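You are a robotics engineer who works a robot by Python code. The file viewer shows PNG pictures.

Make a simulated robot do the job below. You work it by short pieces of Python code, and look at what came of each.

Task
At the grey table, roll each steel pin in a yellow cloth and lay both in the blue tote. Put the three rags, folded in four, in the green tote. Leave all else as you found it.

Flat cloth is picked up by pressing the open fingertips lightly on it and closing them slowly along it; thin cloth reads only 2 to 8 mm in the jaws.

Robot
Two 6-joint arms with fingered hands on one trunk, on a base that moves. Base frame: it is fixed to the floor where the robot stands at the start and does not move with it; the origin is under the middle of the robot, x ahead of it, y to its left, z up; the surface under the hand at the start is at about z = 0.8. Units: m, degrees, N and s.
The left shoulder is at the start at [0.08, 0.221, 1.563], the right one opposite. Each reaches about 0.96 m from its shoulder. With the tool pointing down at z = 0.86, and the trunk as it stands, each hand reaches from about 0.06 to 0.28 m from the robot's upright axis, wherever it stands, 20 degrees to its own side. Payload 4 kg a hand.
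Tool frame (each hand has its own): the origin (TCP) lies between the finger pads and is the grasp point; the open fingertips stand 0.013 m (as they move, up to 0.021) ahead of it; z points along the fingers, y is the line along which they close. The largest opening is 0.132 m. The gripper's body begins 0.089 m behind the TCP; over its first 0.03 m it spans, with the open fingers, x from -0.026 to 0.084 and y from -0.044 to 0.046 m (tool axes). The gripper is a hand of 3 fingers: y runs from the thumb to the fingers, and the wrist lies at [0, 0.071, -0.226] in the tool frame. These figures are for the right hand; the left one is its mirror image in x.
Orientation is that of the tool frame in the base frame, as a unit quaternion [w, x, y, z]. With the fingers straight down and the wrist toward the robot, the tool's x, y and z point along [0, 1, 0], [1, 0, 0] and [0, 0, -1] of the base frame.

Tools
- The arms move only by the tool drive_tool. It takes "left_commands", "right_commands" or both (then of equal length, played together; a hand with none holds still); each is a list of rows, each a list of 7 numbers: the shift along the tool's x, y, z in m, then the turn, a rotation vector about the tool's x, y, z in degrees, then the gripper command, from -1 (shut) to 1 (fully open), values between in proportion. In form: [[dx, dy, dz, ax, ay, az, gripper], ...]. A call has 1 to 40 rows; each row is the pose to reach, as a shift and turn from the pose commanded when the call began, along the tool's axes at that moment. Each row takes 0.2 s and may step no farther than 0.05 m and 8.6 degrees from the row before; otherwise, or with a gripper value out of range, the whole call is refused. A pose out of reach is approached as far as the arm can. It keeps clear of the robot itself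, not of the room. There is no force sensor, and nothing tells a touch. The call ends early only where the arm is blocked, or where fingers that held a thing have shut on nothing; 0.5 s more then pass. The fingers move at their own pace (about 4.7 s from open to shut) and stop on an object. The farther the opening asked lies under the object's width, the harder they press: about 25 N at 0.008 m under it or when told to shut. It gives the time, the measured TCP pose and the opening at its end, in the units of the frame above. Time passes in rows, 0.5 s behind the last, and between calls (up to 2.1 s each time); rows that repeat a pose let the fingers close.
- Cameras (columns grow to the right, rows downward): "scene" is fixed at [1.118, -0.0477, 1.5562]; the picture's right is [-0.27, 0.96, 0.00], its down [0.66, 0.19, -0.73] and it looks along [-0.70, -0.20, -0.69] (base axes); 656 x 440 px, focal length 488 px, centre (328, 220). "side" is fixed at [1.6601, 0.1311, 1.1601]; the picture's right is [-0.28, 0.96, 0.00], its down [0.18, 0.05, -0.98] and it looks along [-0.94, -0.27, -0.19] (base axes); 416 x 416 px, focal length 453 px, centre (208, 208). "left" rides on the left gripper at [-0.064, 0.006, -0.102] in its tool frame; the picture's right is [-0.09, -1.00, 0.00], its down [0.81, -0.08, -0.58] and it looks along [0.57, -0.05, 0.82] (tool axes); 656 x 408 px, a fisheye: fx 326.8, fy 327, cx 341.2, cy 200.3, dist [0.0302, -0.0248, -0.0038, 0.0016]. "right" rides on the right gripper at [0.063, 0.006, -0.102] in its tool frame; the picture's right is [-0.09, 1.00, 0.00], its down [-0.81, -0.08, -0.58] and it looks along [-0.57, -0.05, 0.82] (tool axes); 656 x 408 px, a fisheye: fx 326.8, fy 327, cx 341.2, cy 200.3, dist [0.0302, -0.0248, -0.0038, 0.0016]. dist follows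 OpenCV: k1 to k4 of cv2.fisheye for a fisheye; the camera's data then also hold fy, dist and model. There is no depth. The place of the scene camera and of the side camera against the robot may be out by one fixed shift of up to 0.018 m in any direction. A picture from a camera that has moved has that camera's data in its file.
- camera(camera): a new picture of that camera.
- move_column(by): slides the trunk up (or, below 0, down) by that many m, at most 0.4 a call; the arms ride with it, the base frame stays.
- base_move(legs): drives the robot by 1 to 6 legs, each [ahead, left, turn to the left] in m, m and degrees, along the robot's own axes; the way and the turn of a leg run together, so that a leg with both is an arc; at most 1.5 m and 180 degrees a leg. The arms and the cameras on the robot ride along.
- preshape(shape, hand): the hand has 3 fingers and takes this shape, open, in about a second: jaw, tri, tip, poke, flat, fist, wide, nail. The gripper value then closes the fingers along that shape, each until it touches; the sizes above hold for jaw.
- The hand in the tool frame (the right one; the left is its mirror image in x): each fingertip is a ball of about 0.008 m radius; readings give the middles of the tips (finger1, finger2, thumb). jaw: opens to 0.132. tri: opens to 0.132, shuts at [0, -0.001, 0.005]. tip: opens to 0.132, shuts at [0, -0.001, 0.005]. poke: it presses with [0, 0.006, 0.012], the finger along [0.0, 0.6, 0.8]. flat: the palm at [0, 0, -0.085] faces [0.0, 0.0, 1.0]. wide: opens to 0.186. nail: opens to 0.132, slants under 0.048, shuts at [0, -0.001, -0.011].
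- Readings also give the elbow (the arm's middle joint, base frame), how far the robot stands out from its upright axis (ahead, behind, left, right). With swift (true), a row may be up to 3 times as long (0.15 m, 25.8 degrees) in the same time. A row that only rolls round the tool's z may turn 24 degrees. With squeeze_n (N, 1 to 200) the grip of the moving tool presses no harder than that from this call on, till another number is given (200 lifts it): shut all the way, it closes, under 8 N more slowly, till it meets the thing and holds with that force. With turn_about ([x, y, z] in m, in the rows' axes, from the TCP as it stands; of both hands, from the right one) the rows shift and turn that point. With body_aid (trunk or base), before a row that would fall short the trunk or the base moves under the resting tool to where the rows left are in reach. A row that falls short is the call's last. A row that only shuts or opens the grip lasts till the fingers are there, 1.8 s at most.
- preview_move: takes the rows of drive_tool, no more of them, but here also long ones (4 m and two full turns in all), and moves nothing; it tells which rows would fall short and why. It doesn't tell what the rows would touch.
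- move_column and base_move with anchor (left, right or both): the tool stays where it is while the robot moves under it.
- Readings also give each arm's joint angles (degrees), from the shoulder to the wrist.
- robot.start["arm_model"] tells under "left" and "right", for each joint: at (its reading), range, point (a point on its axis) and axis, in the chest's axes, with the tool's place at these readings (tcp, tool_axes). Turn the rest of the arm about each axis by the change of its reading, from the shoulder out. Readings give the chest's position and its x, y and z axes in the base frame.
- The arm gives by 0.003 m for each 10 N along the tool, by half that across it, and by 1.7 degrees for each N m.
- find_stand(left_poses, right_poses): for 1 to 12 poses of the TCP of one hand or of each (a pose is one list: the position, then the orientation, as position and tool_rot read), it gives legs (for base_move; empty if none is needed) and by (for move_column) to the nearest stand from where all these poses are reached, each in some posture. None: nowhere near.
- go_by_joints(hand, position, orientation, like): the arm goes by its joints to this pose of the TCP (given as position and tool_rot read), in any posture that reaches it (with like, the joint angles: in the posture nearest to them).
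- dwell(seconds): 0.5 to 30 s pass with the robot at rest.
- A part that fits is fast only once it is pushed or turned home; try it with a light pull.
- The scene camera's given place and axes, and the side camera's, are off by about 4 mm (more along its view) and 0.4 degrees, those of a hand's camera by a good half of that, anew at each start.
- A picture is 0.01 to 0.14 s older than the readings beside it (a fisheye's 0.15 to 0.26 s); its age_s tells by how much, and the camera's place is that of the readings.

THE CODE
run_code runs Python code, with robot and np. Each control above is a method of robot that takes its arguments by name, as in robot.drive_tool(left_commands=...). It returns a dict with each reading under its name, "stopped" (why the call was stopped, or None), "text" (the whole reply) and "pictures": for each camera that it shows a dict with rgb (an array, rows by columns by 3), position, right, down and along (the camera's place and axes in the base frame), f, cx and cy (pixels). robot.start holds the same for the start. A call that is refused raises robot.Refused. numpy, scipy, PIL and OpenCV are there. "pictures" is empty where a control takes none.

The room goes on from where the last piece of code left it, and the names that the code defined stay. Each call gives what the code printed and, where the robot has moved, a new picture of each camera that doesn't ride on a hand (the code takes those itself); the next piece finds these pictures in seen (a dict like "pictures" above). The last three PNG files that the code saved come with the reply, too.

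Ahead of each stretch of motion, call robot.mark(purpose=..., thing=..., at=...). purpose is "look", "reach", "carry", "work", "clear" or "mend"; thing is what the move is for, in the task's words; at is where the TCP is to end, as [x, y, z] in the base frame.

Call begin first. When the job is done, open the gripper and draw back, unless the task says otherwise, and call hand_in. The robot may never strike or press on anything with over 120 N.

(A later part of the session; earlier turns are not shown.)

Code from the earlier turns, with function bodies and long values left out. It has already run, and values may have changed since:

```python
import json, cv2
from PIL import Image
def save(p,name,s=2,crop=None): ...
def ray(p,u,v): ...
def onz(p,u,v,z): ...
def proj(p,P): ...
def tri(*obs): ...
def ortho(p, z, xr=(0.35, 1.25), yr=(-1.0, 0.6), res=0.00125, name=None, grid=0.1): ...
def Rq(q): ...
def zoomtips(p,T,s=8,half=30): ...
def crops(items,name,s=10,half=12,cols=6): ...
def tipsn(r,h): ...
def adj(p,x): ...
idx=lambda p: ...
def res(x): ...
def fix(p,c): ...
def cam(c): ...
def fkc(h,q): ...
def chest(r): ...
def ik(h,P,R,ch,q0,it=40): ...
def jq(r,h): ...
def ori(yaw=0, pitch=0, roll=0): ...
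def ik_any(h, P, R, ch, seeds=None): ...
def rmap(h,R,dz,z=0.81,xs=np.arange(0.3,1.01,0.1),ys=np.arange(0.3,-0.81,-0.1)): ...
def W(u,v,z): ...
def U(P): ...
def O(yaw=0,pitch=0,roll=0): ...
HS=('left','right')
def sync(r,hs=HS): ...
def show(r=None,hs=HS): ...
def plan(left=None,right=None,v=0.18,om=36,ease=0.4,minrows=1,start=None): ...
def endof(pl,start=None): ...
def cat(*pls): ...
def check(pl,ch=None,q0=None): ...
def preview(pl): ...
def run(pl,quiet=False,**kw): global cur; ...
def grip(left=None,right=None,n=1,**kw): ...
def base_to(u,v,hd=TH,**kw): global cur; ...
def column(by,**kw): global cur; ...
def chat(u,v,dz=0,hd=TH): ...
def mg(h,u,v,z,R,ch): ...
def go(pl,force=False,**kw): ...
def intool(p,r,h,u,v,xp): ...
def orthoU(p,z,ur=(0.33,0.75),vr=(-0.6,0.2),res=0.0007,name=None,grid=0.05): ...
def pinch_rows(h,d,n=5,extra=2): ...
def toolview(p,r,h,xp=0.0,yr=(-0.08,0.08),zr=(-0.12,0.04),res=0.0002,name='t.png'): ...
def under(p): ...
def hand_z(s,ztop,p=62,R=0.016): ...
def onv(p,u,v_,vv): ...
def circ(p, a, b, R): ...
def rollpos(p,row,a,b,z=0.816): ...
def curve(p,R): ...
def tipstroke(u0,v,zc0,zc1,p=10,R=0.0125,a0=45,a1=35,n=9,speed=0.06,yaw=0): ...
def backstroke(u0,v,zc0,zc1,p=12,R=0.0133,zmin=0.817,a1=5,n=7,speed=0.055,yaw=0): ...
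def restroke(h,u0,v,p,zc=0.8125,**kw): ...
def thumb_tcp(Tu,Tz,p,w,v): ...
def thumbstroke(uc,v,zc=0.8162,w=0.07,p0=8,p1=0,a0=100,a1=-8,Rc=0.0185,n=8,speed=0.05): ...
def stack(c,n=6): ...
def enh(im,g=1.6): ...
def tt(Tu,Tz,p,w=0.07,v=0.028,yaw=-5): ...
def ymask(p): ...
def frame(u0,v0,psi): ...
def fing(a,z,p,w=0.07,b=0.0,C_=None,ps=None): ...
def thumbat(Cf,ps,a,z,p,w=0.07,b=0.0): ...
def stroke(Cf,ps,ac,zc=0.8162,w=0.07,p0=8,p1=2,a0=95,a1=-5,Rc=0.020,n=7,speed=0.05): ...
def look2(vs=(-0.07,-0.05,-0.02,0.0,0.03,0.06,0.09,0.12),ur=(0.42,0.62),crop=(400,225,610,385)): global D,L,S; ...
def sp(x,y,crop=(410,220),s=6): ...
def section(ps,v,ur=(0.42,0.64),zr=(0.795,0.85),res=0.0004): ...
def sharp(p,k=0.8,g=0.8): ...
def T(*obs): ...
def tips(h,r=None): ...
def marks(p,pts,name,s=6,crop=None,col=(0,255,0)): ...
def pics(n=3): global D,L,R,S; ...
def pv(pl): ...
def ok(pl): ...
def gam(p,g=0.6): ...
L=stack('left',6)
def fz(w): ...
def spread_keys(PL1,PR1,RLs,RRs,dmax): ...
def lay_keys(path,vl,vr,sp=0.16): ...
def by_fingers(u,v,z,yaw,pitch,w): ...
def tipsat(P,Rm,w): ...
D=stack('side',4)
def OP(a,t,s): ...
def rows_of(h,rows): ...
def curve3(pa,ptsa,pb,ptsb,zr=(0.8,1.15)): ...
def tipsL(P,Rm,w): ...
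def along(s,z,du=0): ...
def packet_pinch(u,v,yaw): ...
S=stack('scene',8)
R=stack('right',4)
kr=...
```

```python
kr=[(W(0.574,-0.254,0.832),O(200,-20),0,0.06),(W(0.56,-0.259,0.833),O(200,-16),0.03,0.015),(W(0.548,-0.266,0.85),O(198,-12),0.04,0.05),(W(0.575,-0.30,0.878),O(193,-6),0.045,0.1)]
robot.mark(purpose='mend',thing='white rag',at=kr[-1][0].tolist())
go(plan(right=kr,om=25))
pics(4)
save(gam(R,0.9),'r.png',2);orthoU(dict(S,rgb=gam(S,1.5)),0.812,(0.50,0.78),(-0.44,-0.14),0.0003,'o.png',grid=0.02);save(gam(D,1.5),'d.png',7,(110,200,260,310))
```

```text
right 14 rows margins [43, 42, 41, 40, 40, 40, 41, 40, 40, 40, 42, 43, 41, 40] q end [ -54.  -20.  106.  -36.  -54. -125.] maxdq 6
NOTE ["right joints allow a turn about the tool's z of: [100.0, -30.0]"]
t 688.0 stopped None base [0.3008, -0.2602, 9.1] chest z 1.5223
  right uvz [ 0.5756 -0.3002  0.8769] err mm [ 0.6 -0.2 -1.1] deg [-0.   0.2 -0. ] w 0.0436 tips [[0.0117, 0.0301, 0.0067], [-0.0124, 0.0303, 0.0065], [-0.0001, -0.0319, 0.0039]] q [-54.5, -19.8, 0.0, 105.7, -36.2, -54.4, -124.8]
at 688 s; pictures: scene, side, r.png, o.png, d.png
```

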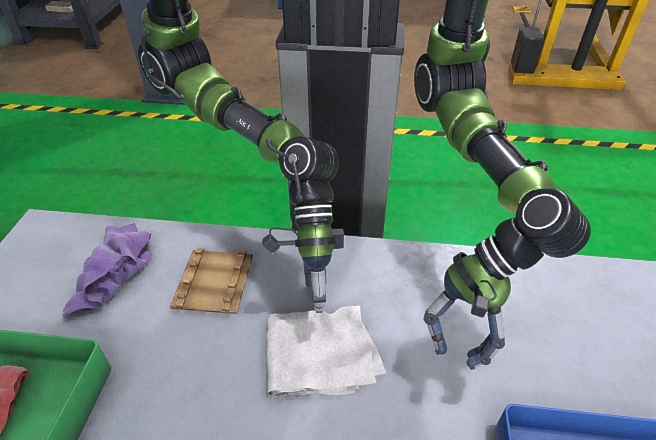

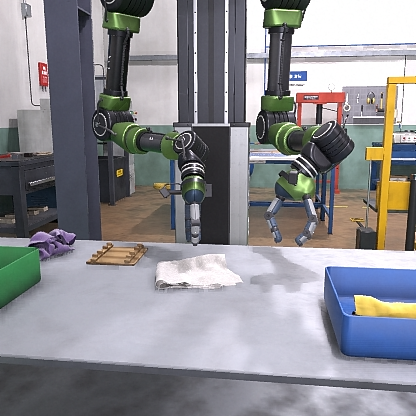

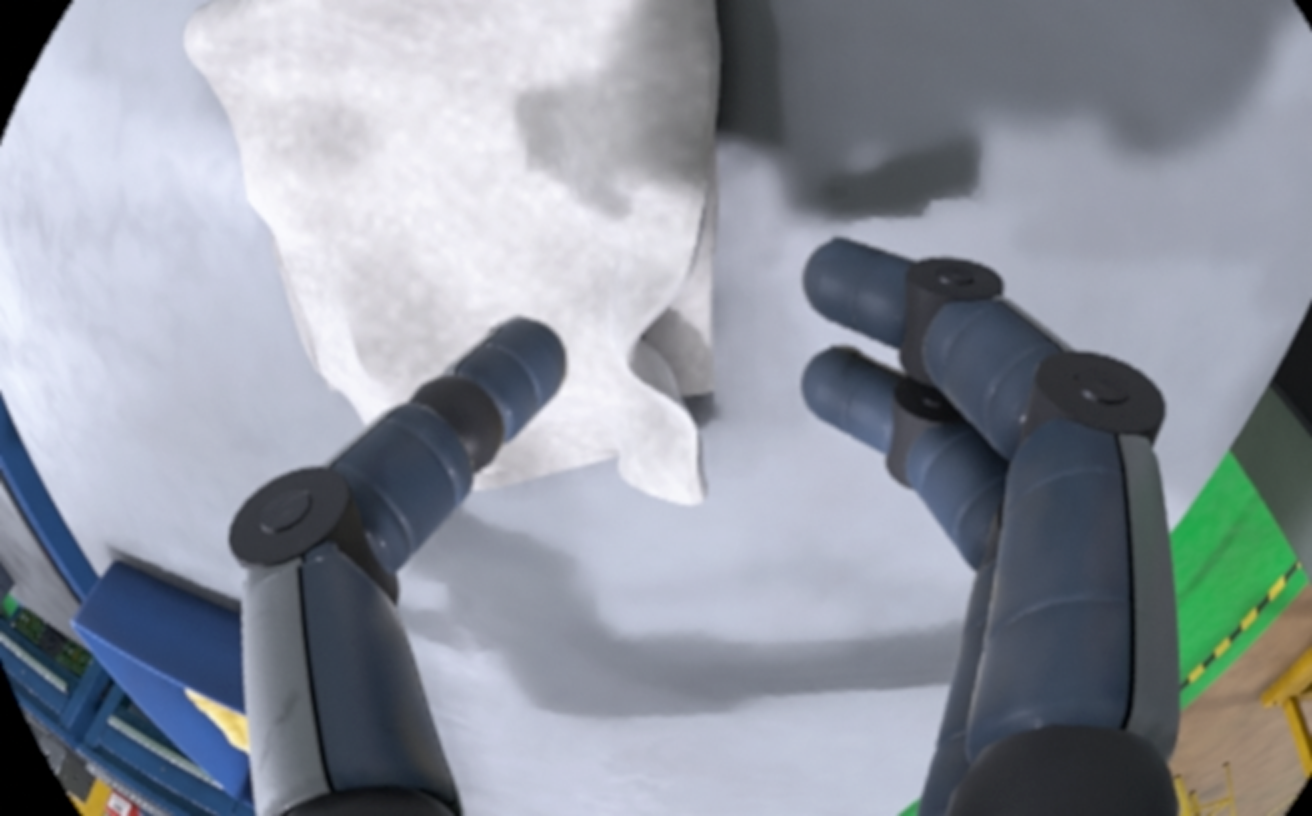

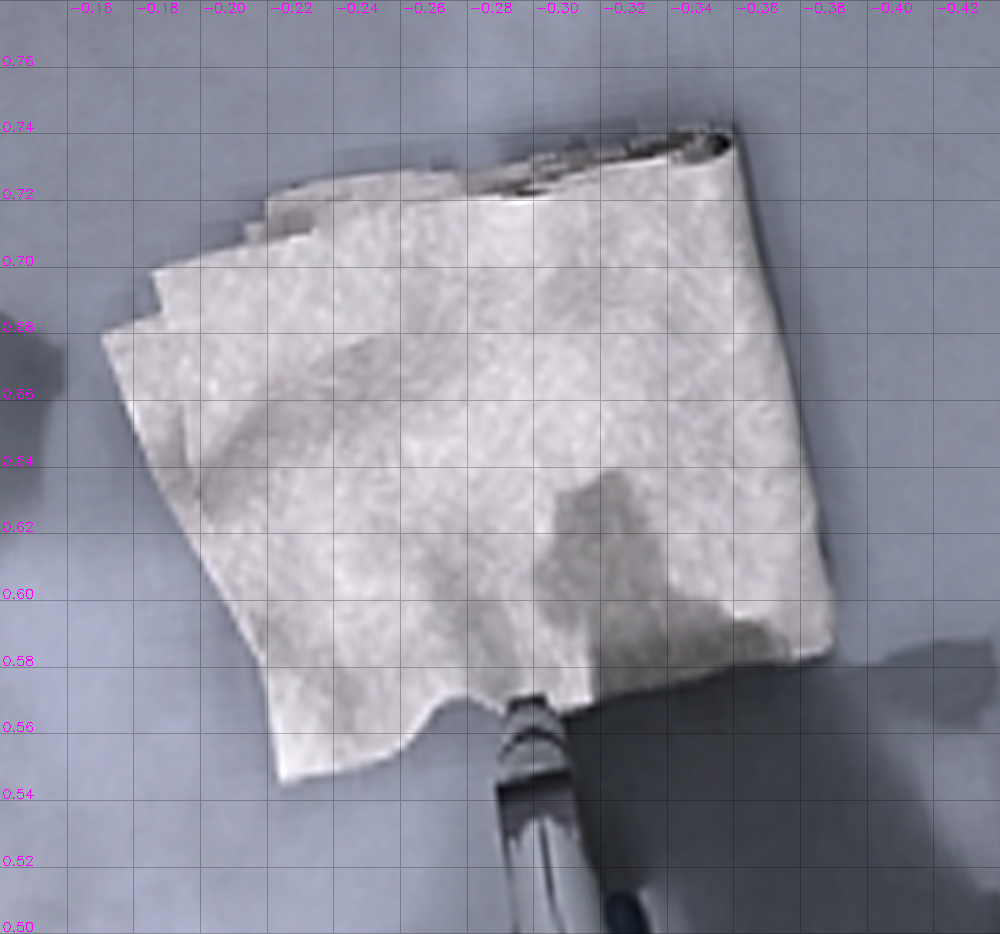

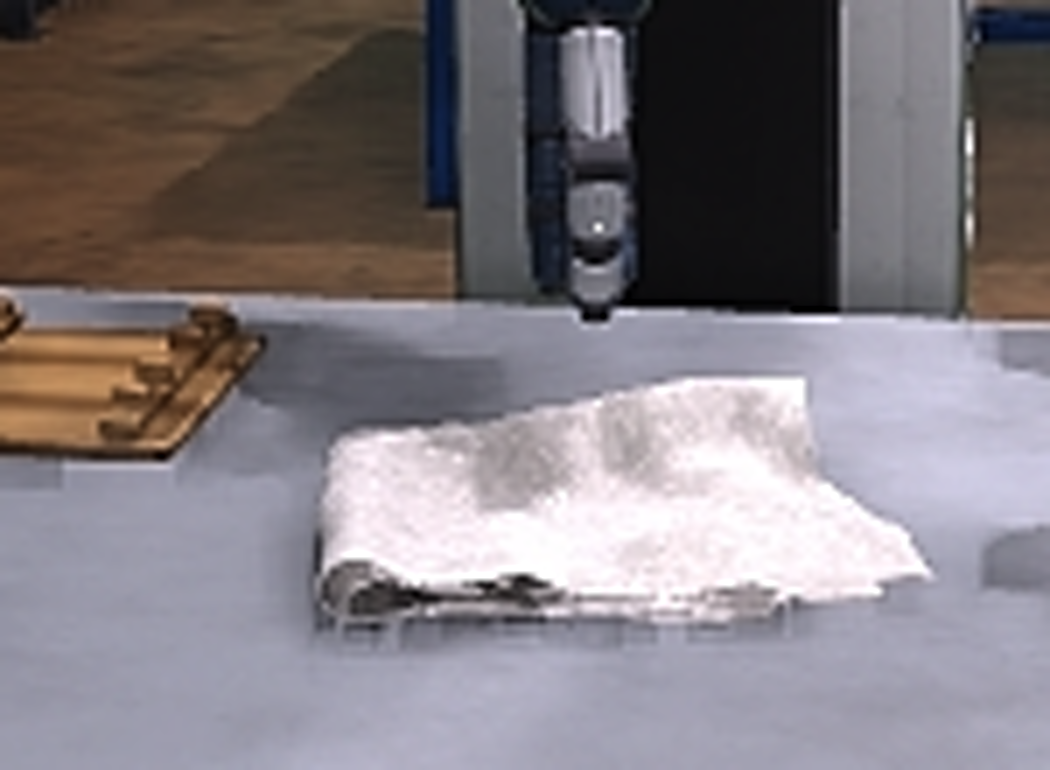

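```python
show()
```

```text
t 688.0 stopped None base [0.3008, -0.2602, 9.1] chest z 1.5223
  left uvz [ 0.69   -0.0705  0.9152] err mm [-0.2  0.6 -0.7] deg [ 0.   0.1 -0. ] w 0.0284 tips [[-0.0123, 0.0237, 0.0047], [0.0123, 0.0231, 0.0062], [-0.0003, -0.0242, 0.0037]] q [20.1, -13.2, 0.0, 104.7, 46.2, -96.6, 49.7]
  right uvz [ 0.5756 -0.3002  0.8769] err mm [ 0.6 -0.2 -1.1] deg [-0.   0.2 -0. ] w 0.0436 tips [[0.0117, 0.0301, 0.0067], [-0.0124, 0.0303, 0.0065], [-0.0001, -0.0319, 0.0039]] q [-54.5, -19.8, 0.0, 105.7, -36.2, -54.4, -124.8]
at 688 s; pictures: none, as the robot has not moved
```

```python
pics(4)
save(S,'a.png',2)
save(R,'b.png',2)
save(L,'c.png',2)
```

```text
at 688 s; pictures: a.png, b.png, c.png
```

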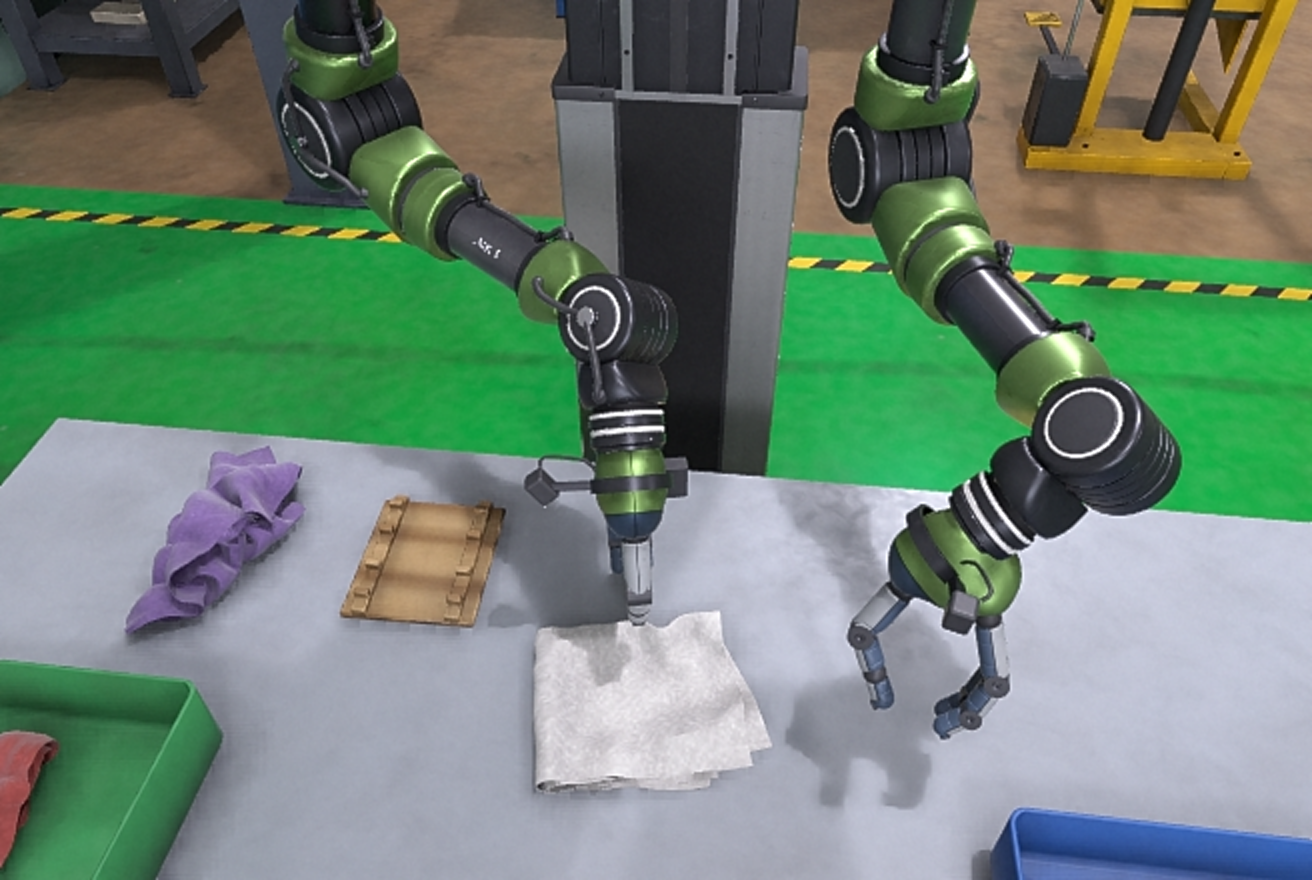

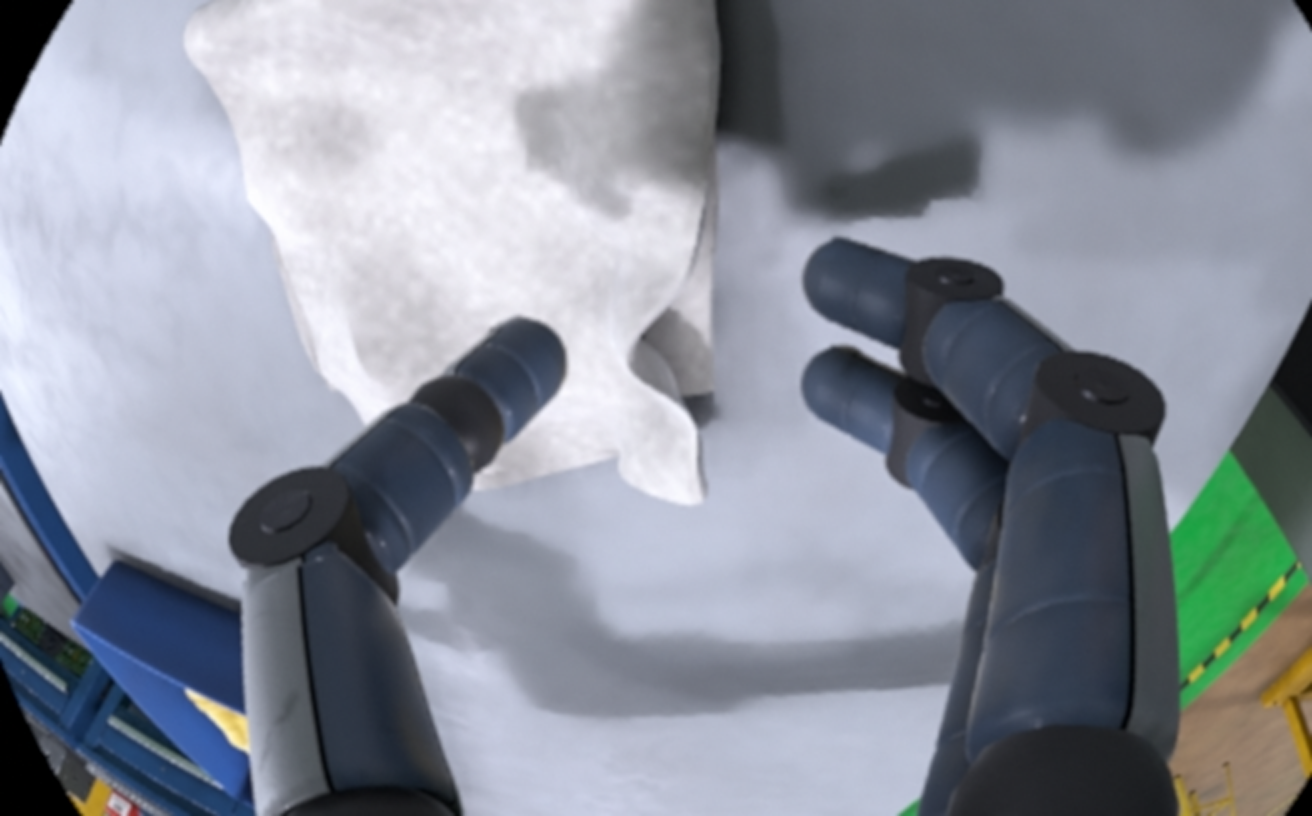

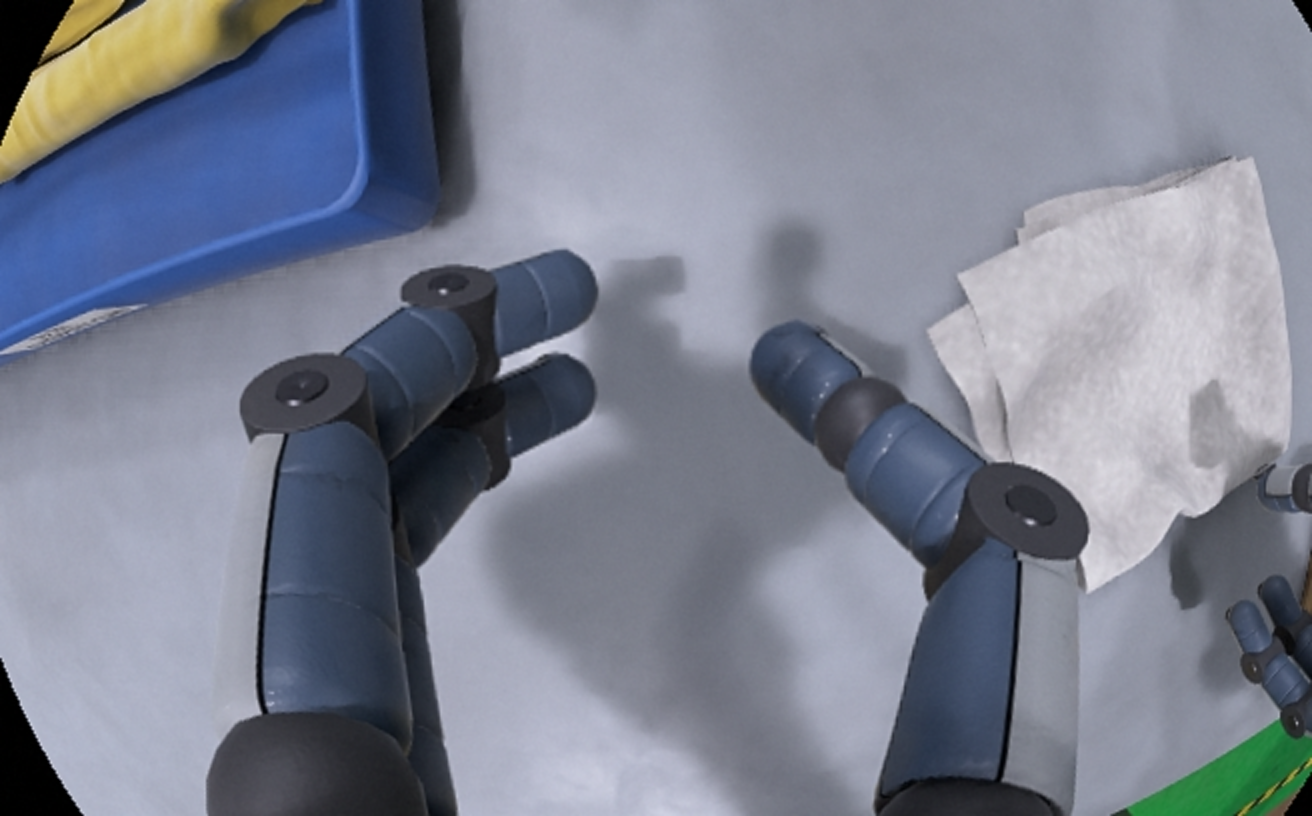

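```python
orthoU(S,0.808,(0.50,0.80),(-0.45,-0.12),0.0004,'a.png',0.025)
Rg=dict(R);Rg['rgb']=gam(R,1.4)
orthoU(Rg,0.808,(0.50,0.80),(-0.45,-0.12),0.0004,'b.png',0.025)
save(D,'c.png',4,(60,150,300,320))
for h in HS: print(h,U(np.array(tips(h))).round(4))
```

```text
left [[ 0.7084 -0.0506  0.9161]
 [ 0.6873 -0.0461  0.9043]
 [ 0.6861 -0.0944  0.9121]]
right [[ 0.5498 -0.3182  0.8672]
 [ 0.5441 -0.2947  0.8674]
 [ 0.6069 -0.2929  0.8762]]
at 688 s; pictures: a.png, b.png, c.png
```

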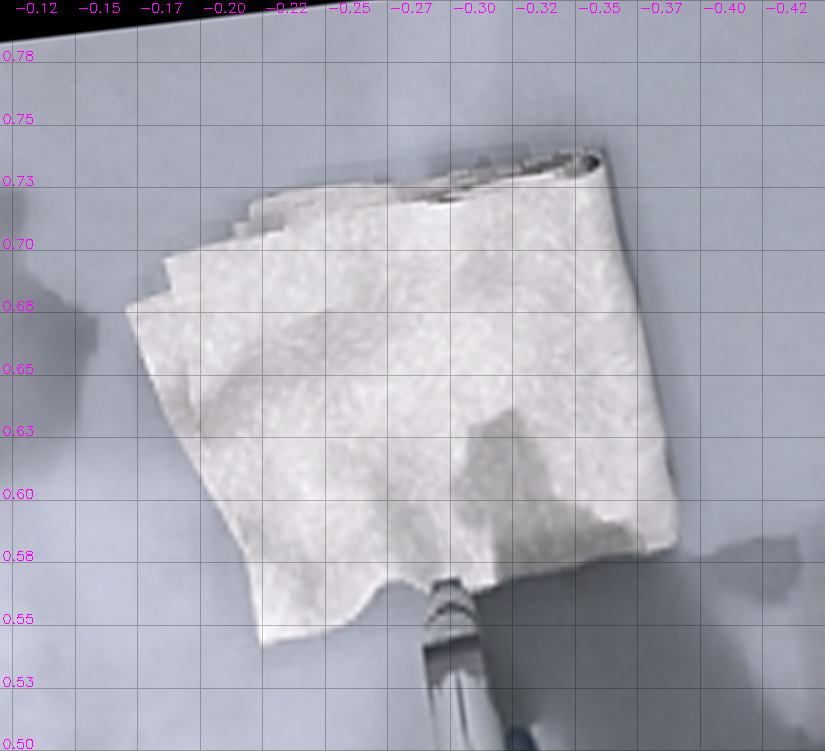

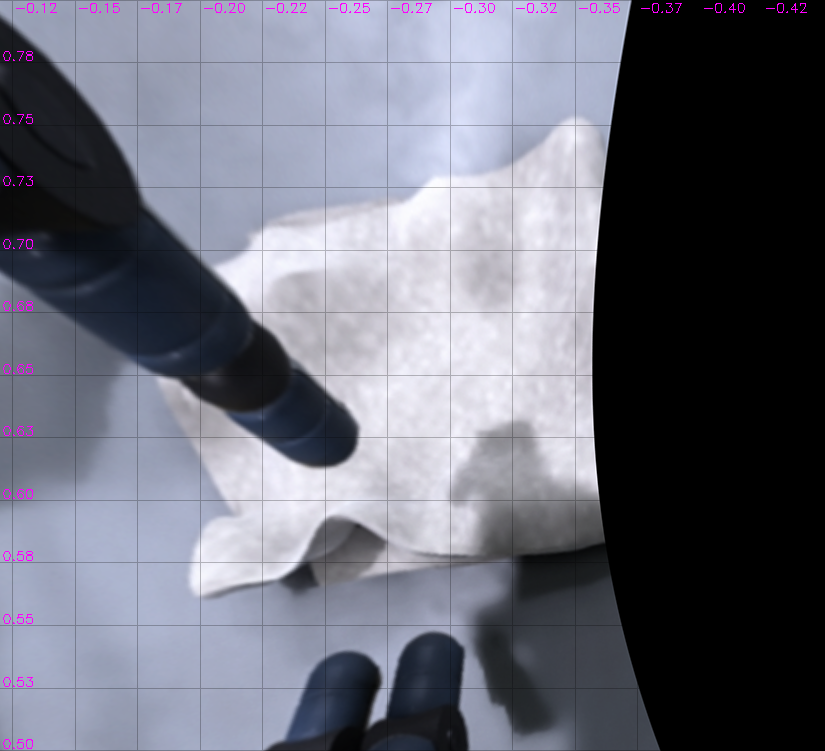

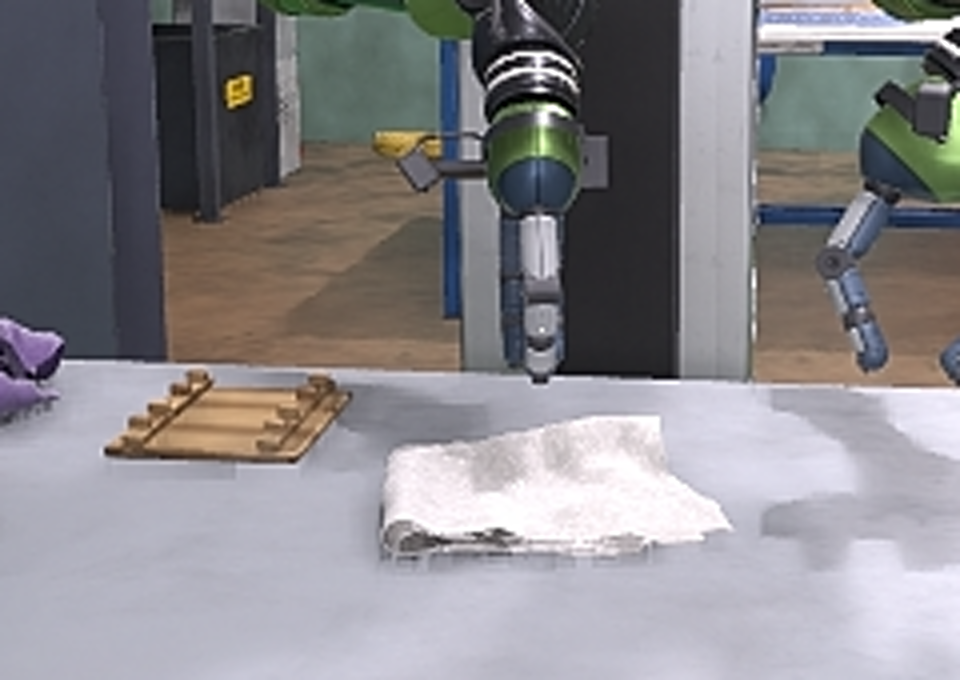

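```python
yw=192;e1=W(np.cos(np.radians(12)),np.sin(np.radians(12)),0)
edge=W(0.572,-0.305,0)
P0=edge+(0.034-0.013)*e1+[0,0,0.8165]
robot.mark(purpose='reach',thing='white rag, folded in four',at=list(map(float,P0)))
pl=plan(right=[(P0-0.004*e1+[0,0,0.02],O(yw,-3.5),0.052,0.10),(P0,O(yw,-2.5),0.052,0.06)])
P1=P0+0.021*e1+[0,0,-0.0008]
for i in range(9):
    t=min(1,(i+1)/7.5);pl['right'].append((P0+(P1-P0)*t,O(yw,-2.5-6.5*t),0.0))
print(U(np.array(tipsat(P0,O(yw,-2.5),0.052))).round(4),U(np.array(tipsat(P1,O(yw,-9),0.01))).round(4))
go(pl,squeeze_n=25)
print(U(np.array(tips('right'))).round(4))
pics(3);save(R,'a.png',2);save(L,'b.png',4,(456,60,656,320))
```

```text
[[ 0.5616 -0.3195  0.8095]
 [ 0.5566 -0.296   0.8095]
 [ 0.6274 -0.2932  0.8141]] [[ 0.6034 -0.3106  0.8082]
 [ 0.5984 -0.2871  0.8082]
 [ 0.6277 -0.2932  0.814 ]]
right 15 rows margins [41, 45, 46, 46, 46, 47, 47, 48, 49, 50, 51, 51, 51, 51, 51] q end [ -50.  -15.   90.  -44.  -43. -117.] maxdq 4
NOTE ["right joints allow a turn about the tool's z of: [320.0, -30.0]"]
t 691.6 stopped None base [0.3008, -0.2602, 9.1] chest z 1.5223
  right uvz [ 0.6136 -0.2961  0.816 ] err mm [0.5 0.2 0.3] deg [-0.1  0.2 -0.2] w 0.0 tips [[0.0114, 0.0078, 0.0058], [-0.0113, 0.007, 0.0054], [-0.0001, -0.0098, 0.0046]] q [-50.2, -14.2, 0.0, 90.0, -43.9, -43.2, -117.0]
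[[ 0.6093 -0.3086  0.8091]
 [ 0.6054 -0.2862  0.8096]
 [ 0.6238 -0.2938  0.813 ]]
at 692 s; pictures: scene, side, a.png, b.png
```

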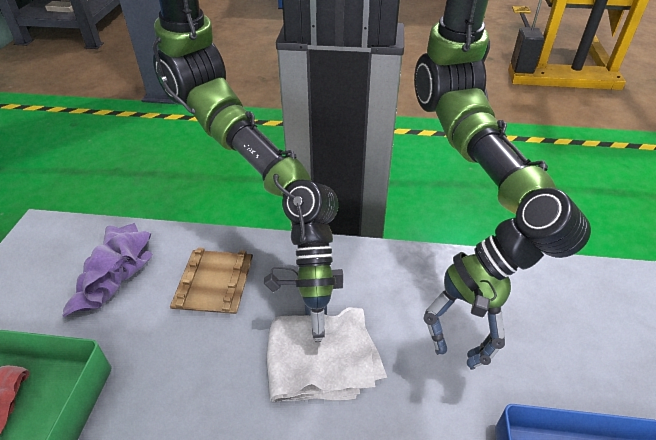

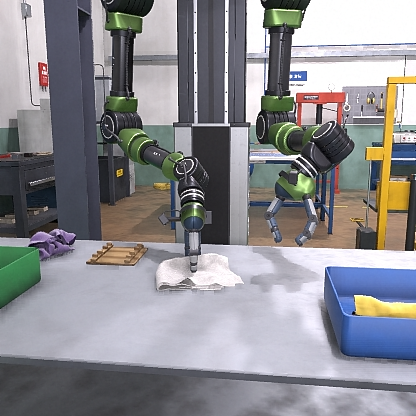

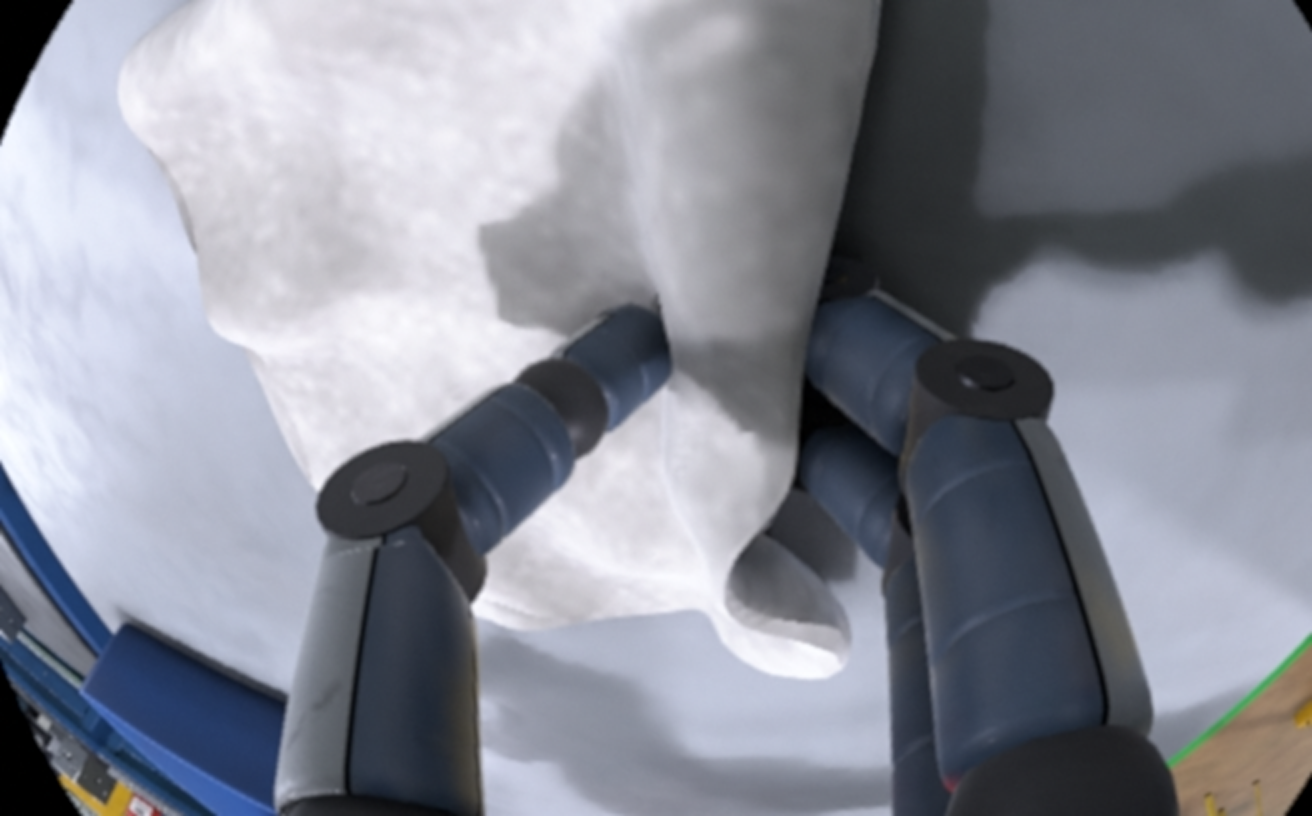

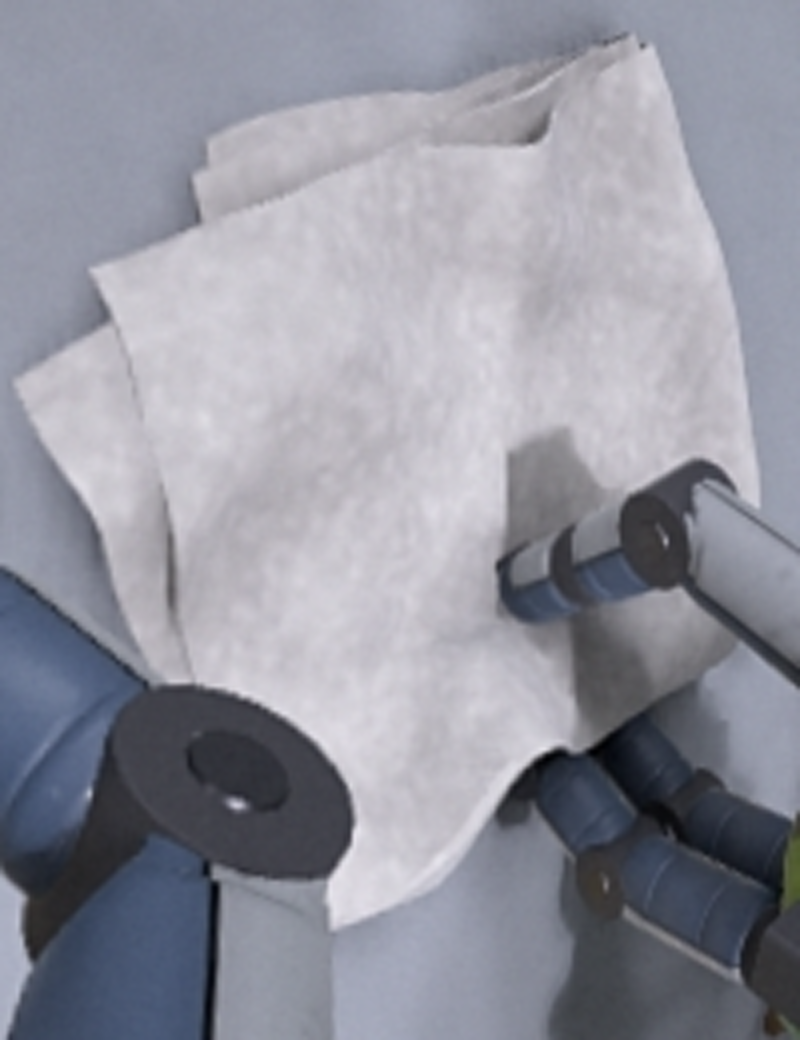

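```python
save(gam(R,0.5),'c.png',5,(300,100,500,360))
P2=P1+0.004*e1+[0,0,0.05]
robot.mark(purpose='carry',thing='white rag, folded in four',at=list(map(float,P2)))
go(plan(right=[(P2,O(yw,-14),0.0,0.07)]))
pics(3);save(gam(R,0.7),'a.png',2);save(gam(L,0.7),'b.png',4,(456,60,656,320))
```

```text
right 6 rows margins [51, 50, 49, 48, 47, 47] q end [ -52.  -18.  100.  -47.  -46. -117.] maxdq 3
NOTE ["right joints allow a turn about the tool's z of: [130.0, -30.0]"]
t 693.6 stopped None base [0.3008, -0.2602, 9.1] chest z 1.5223
  right uvz [ 0.618  -0.2958  0.8641] err mm [ 1.  -0.4 -1.6] deg [-0.4 -0.  -0.2] w 0.0 tips [[0.0125, 0.0063, 0.0048], [-0.0123, 0.0077, 0.0062], [-0.0005, -0.0093, 0.0046]] q [-52.4, -17.6, 0.0, 99.3, -47.4, -46.8, -116.3]
at 694 s; pictures: scene, side, c.png, a.png, b.png
```

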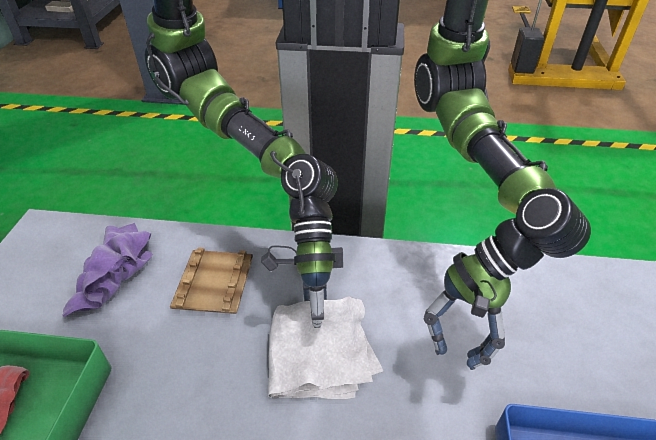

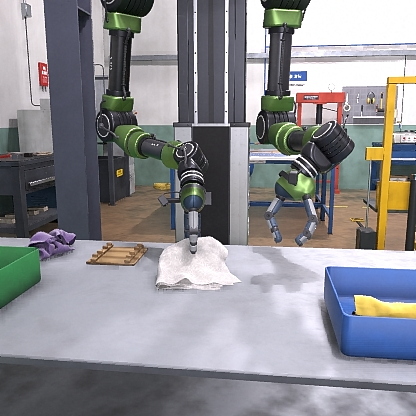

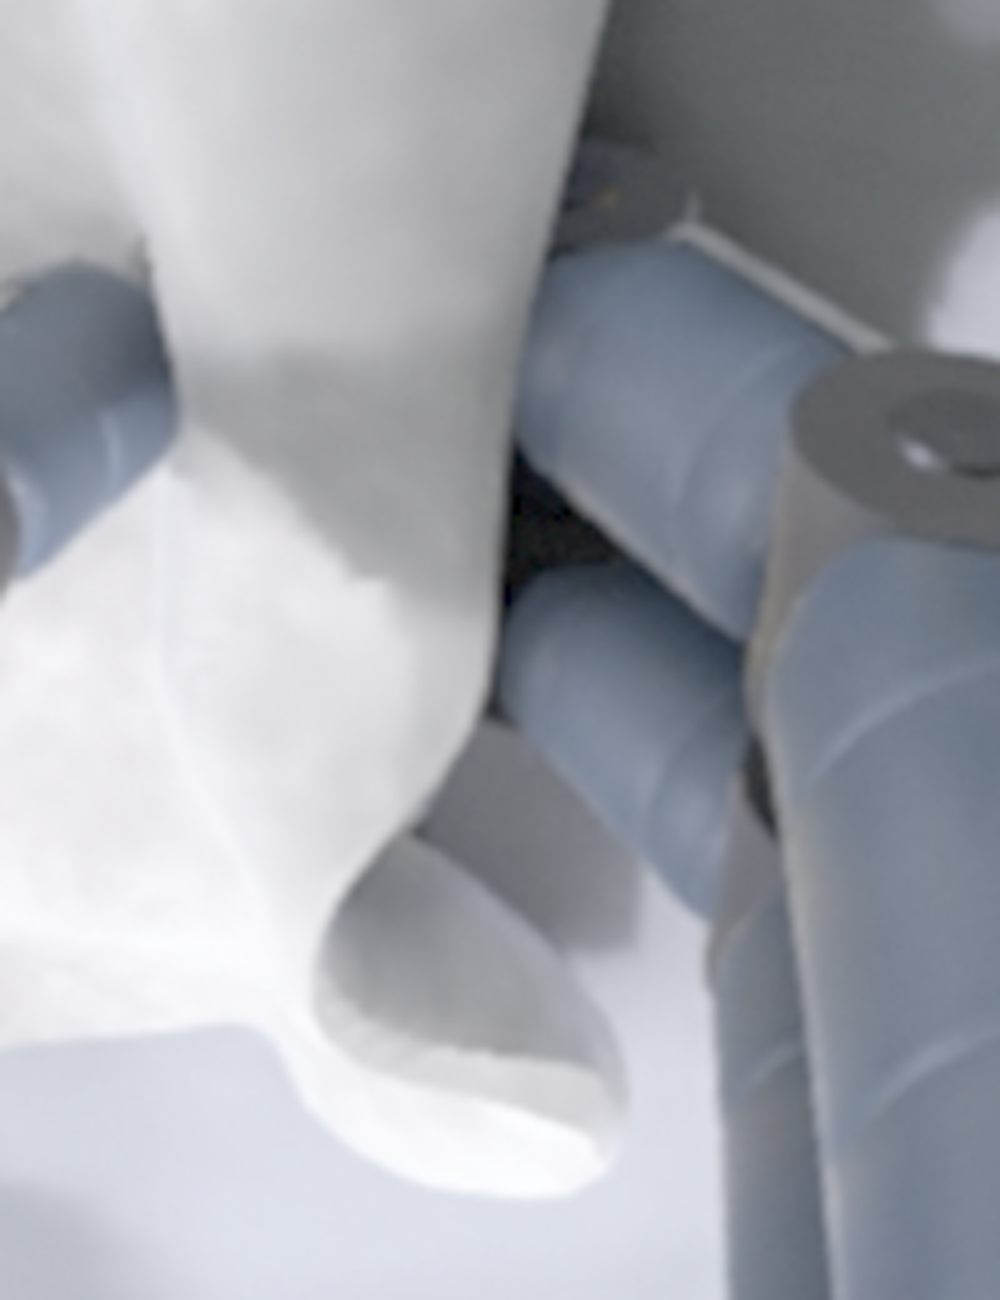

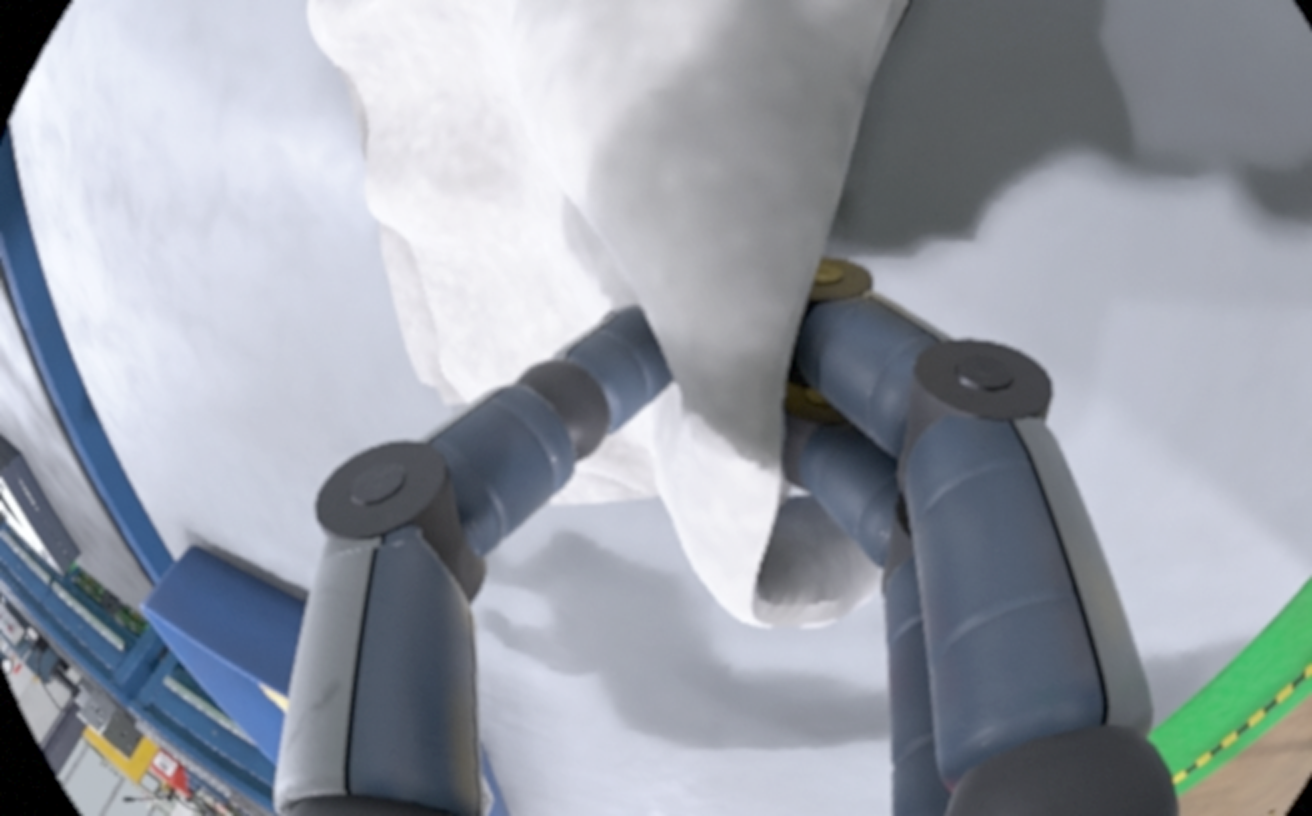

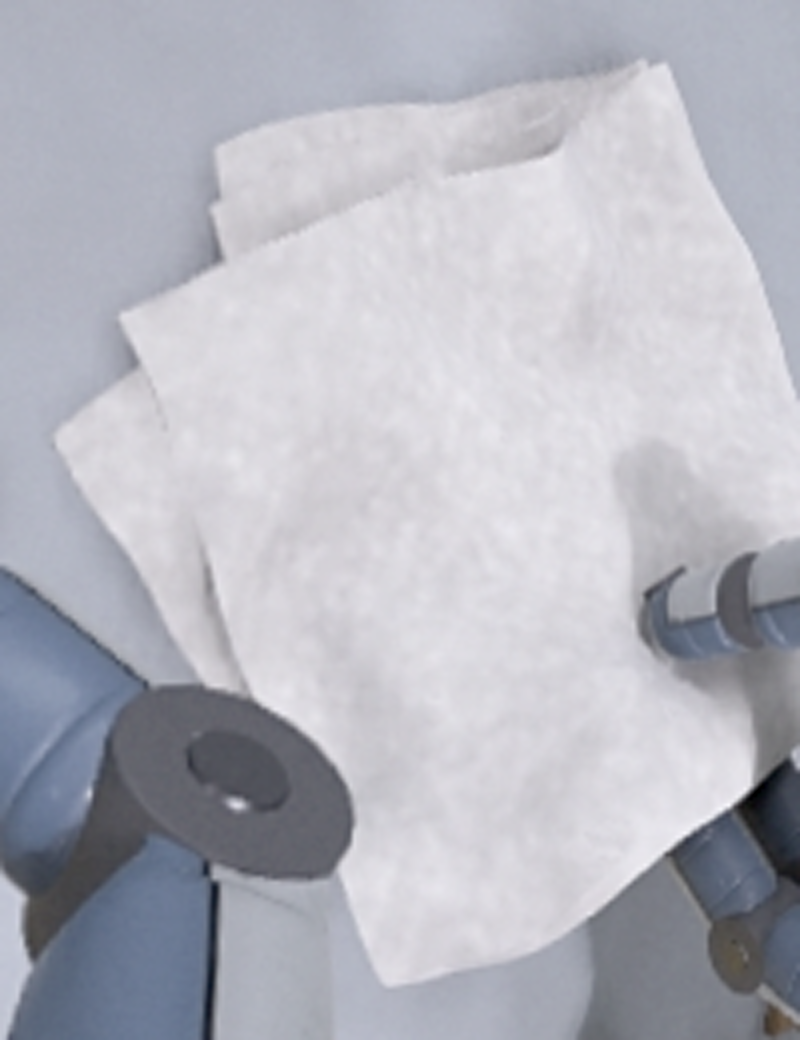

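```python
im=cv2.resize(gam(R,0.6),None,fx=2,fy=2,interpolation=cv2.INTER_CUBIC)
for du,c in ((0,(255,0,0)),(0.02,(0,255,0)),(0.04,(0,0,255))):
    for t in np.linspace(-0.08,0.06,15):
        P=edge+du*e1+t*W(-0.208,0.978,0)+[0,0,0.804];x,y=proj(R,P)
        cv2.circle(im,(int(x*2),int(y*2)),3,c,-1)
Image.fromarray(im).save('a.png')
save(gam(D,0.8),'b.png',8,(140,220,260,305))
save(gam(S,0.8),'c.png',6,(250,280,400,420))
```

```text
at 694 s; pictures: a.png, b.png, c.png
```

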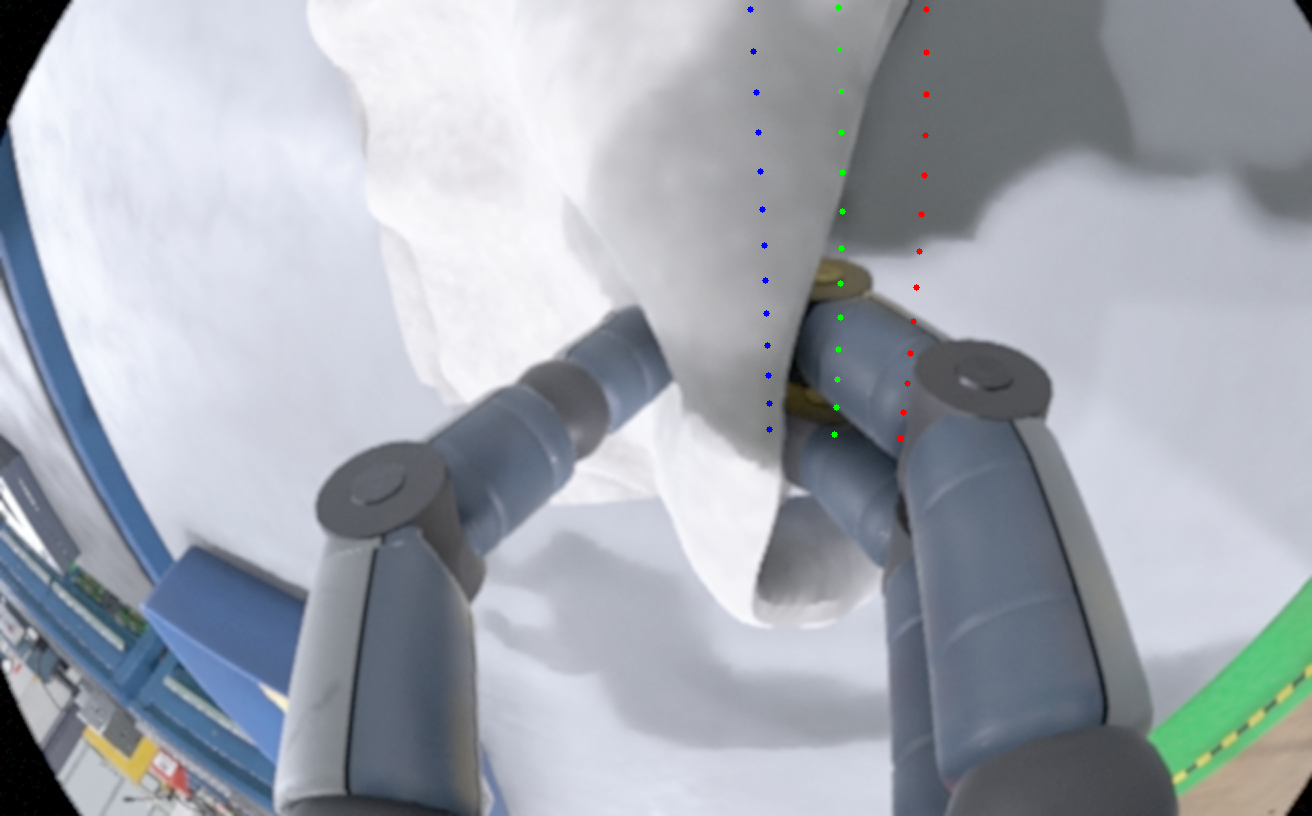

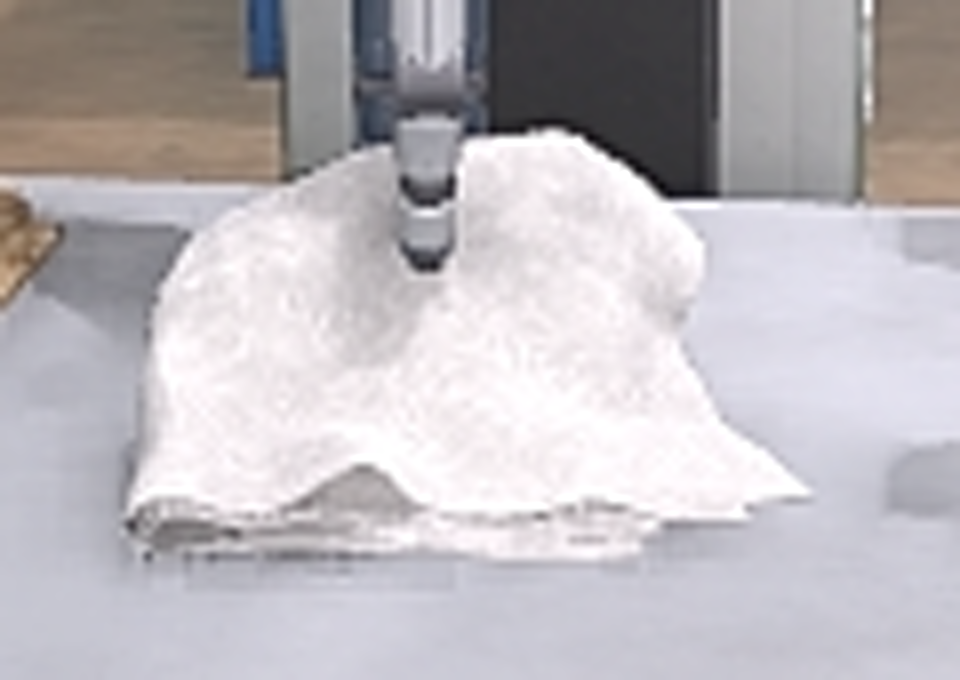

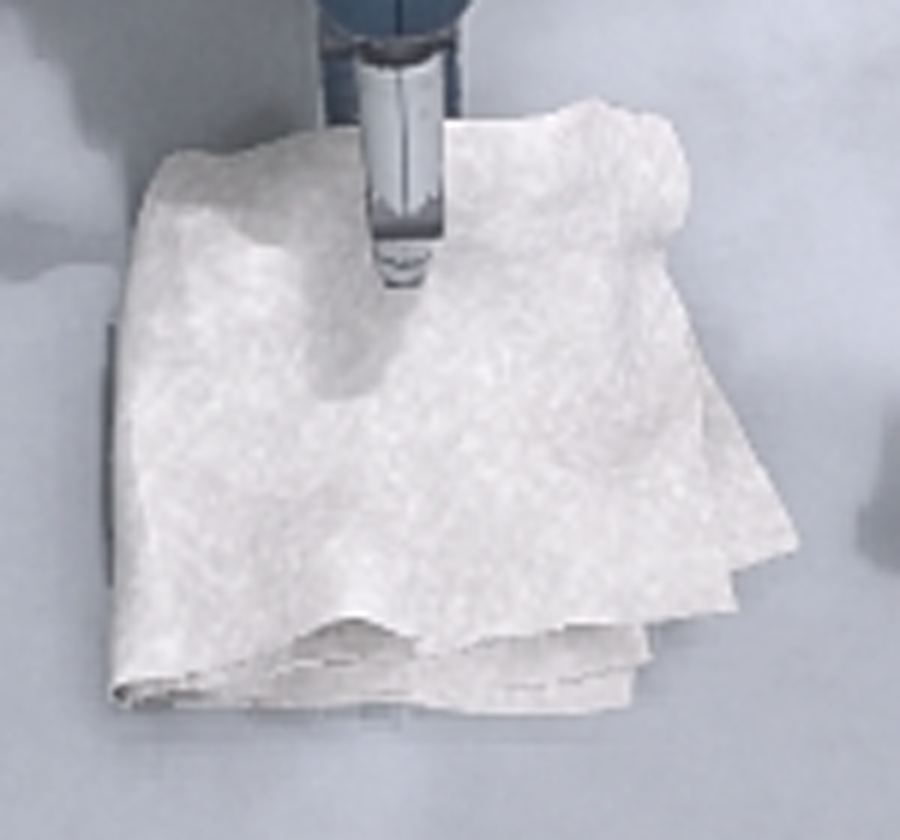

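```python
S_prev=S;L_prev=L
P3=P2+[0,0,0.03]
go(plan(right=[(P3,O(yw,-18),0.0,0.07)]))
pics(3);save(gam(R,0.7),'a.png',2);save(gam(L,0.7),'b.png',4,(456,60,656,360))
a=np.hstack([gam(S_prev,0.8)[270:420,250:400],gam(S,0.8)[270:420,250:400]]);save(a,'c.png',5)
```

```text
right 5 rows margins [46, 45, 43, 42, 41] q end [ -54.  -20.  105.  -50.  -48. -115.] maxdq 2
NOTE ["right joints allow a turn about the tool's z of: [110.0, -30.0]"]
t 695.1 stopped None base [0.3008, -0.2602, 9.1] chest z 1.5223
  right uvz [ 0.618  -0.296   0.8944] err mm [ 1.  -0.6 -1.3] deg [-0.1 -0.  -0.2] w 0.0 tips [[0.0125, 0.0063, 0.0048], [-0.0123, 0.0077, 0.0062], [0.0004, -0.0089, 0.005]] q [-54.4, -20.0, 0.0, 104.7, -51.0, -48.4, -114.3]
at 695 s; pictures: scene, side, a.png, b.png, c.png
```

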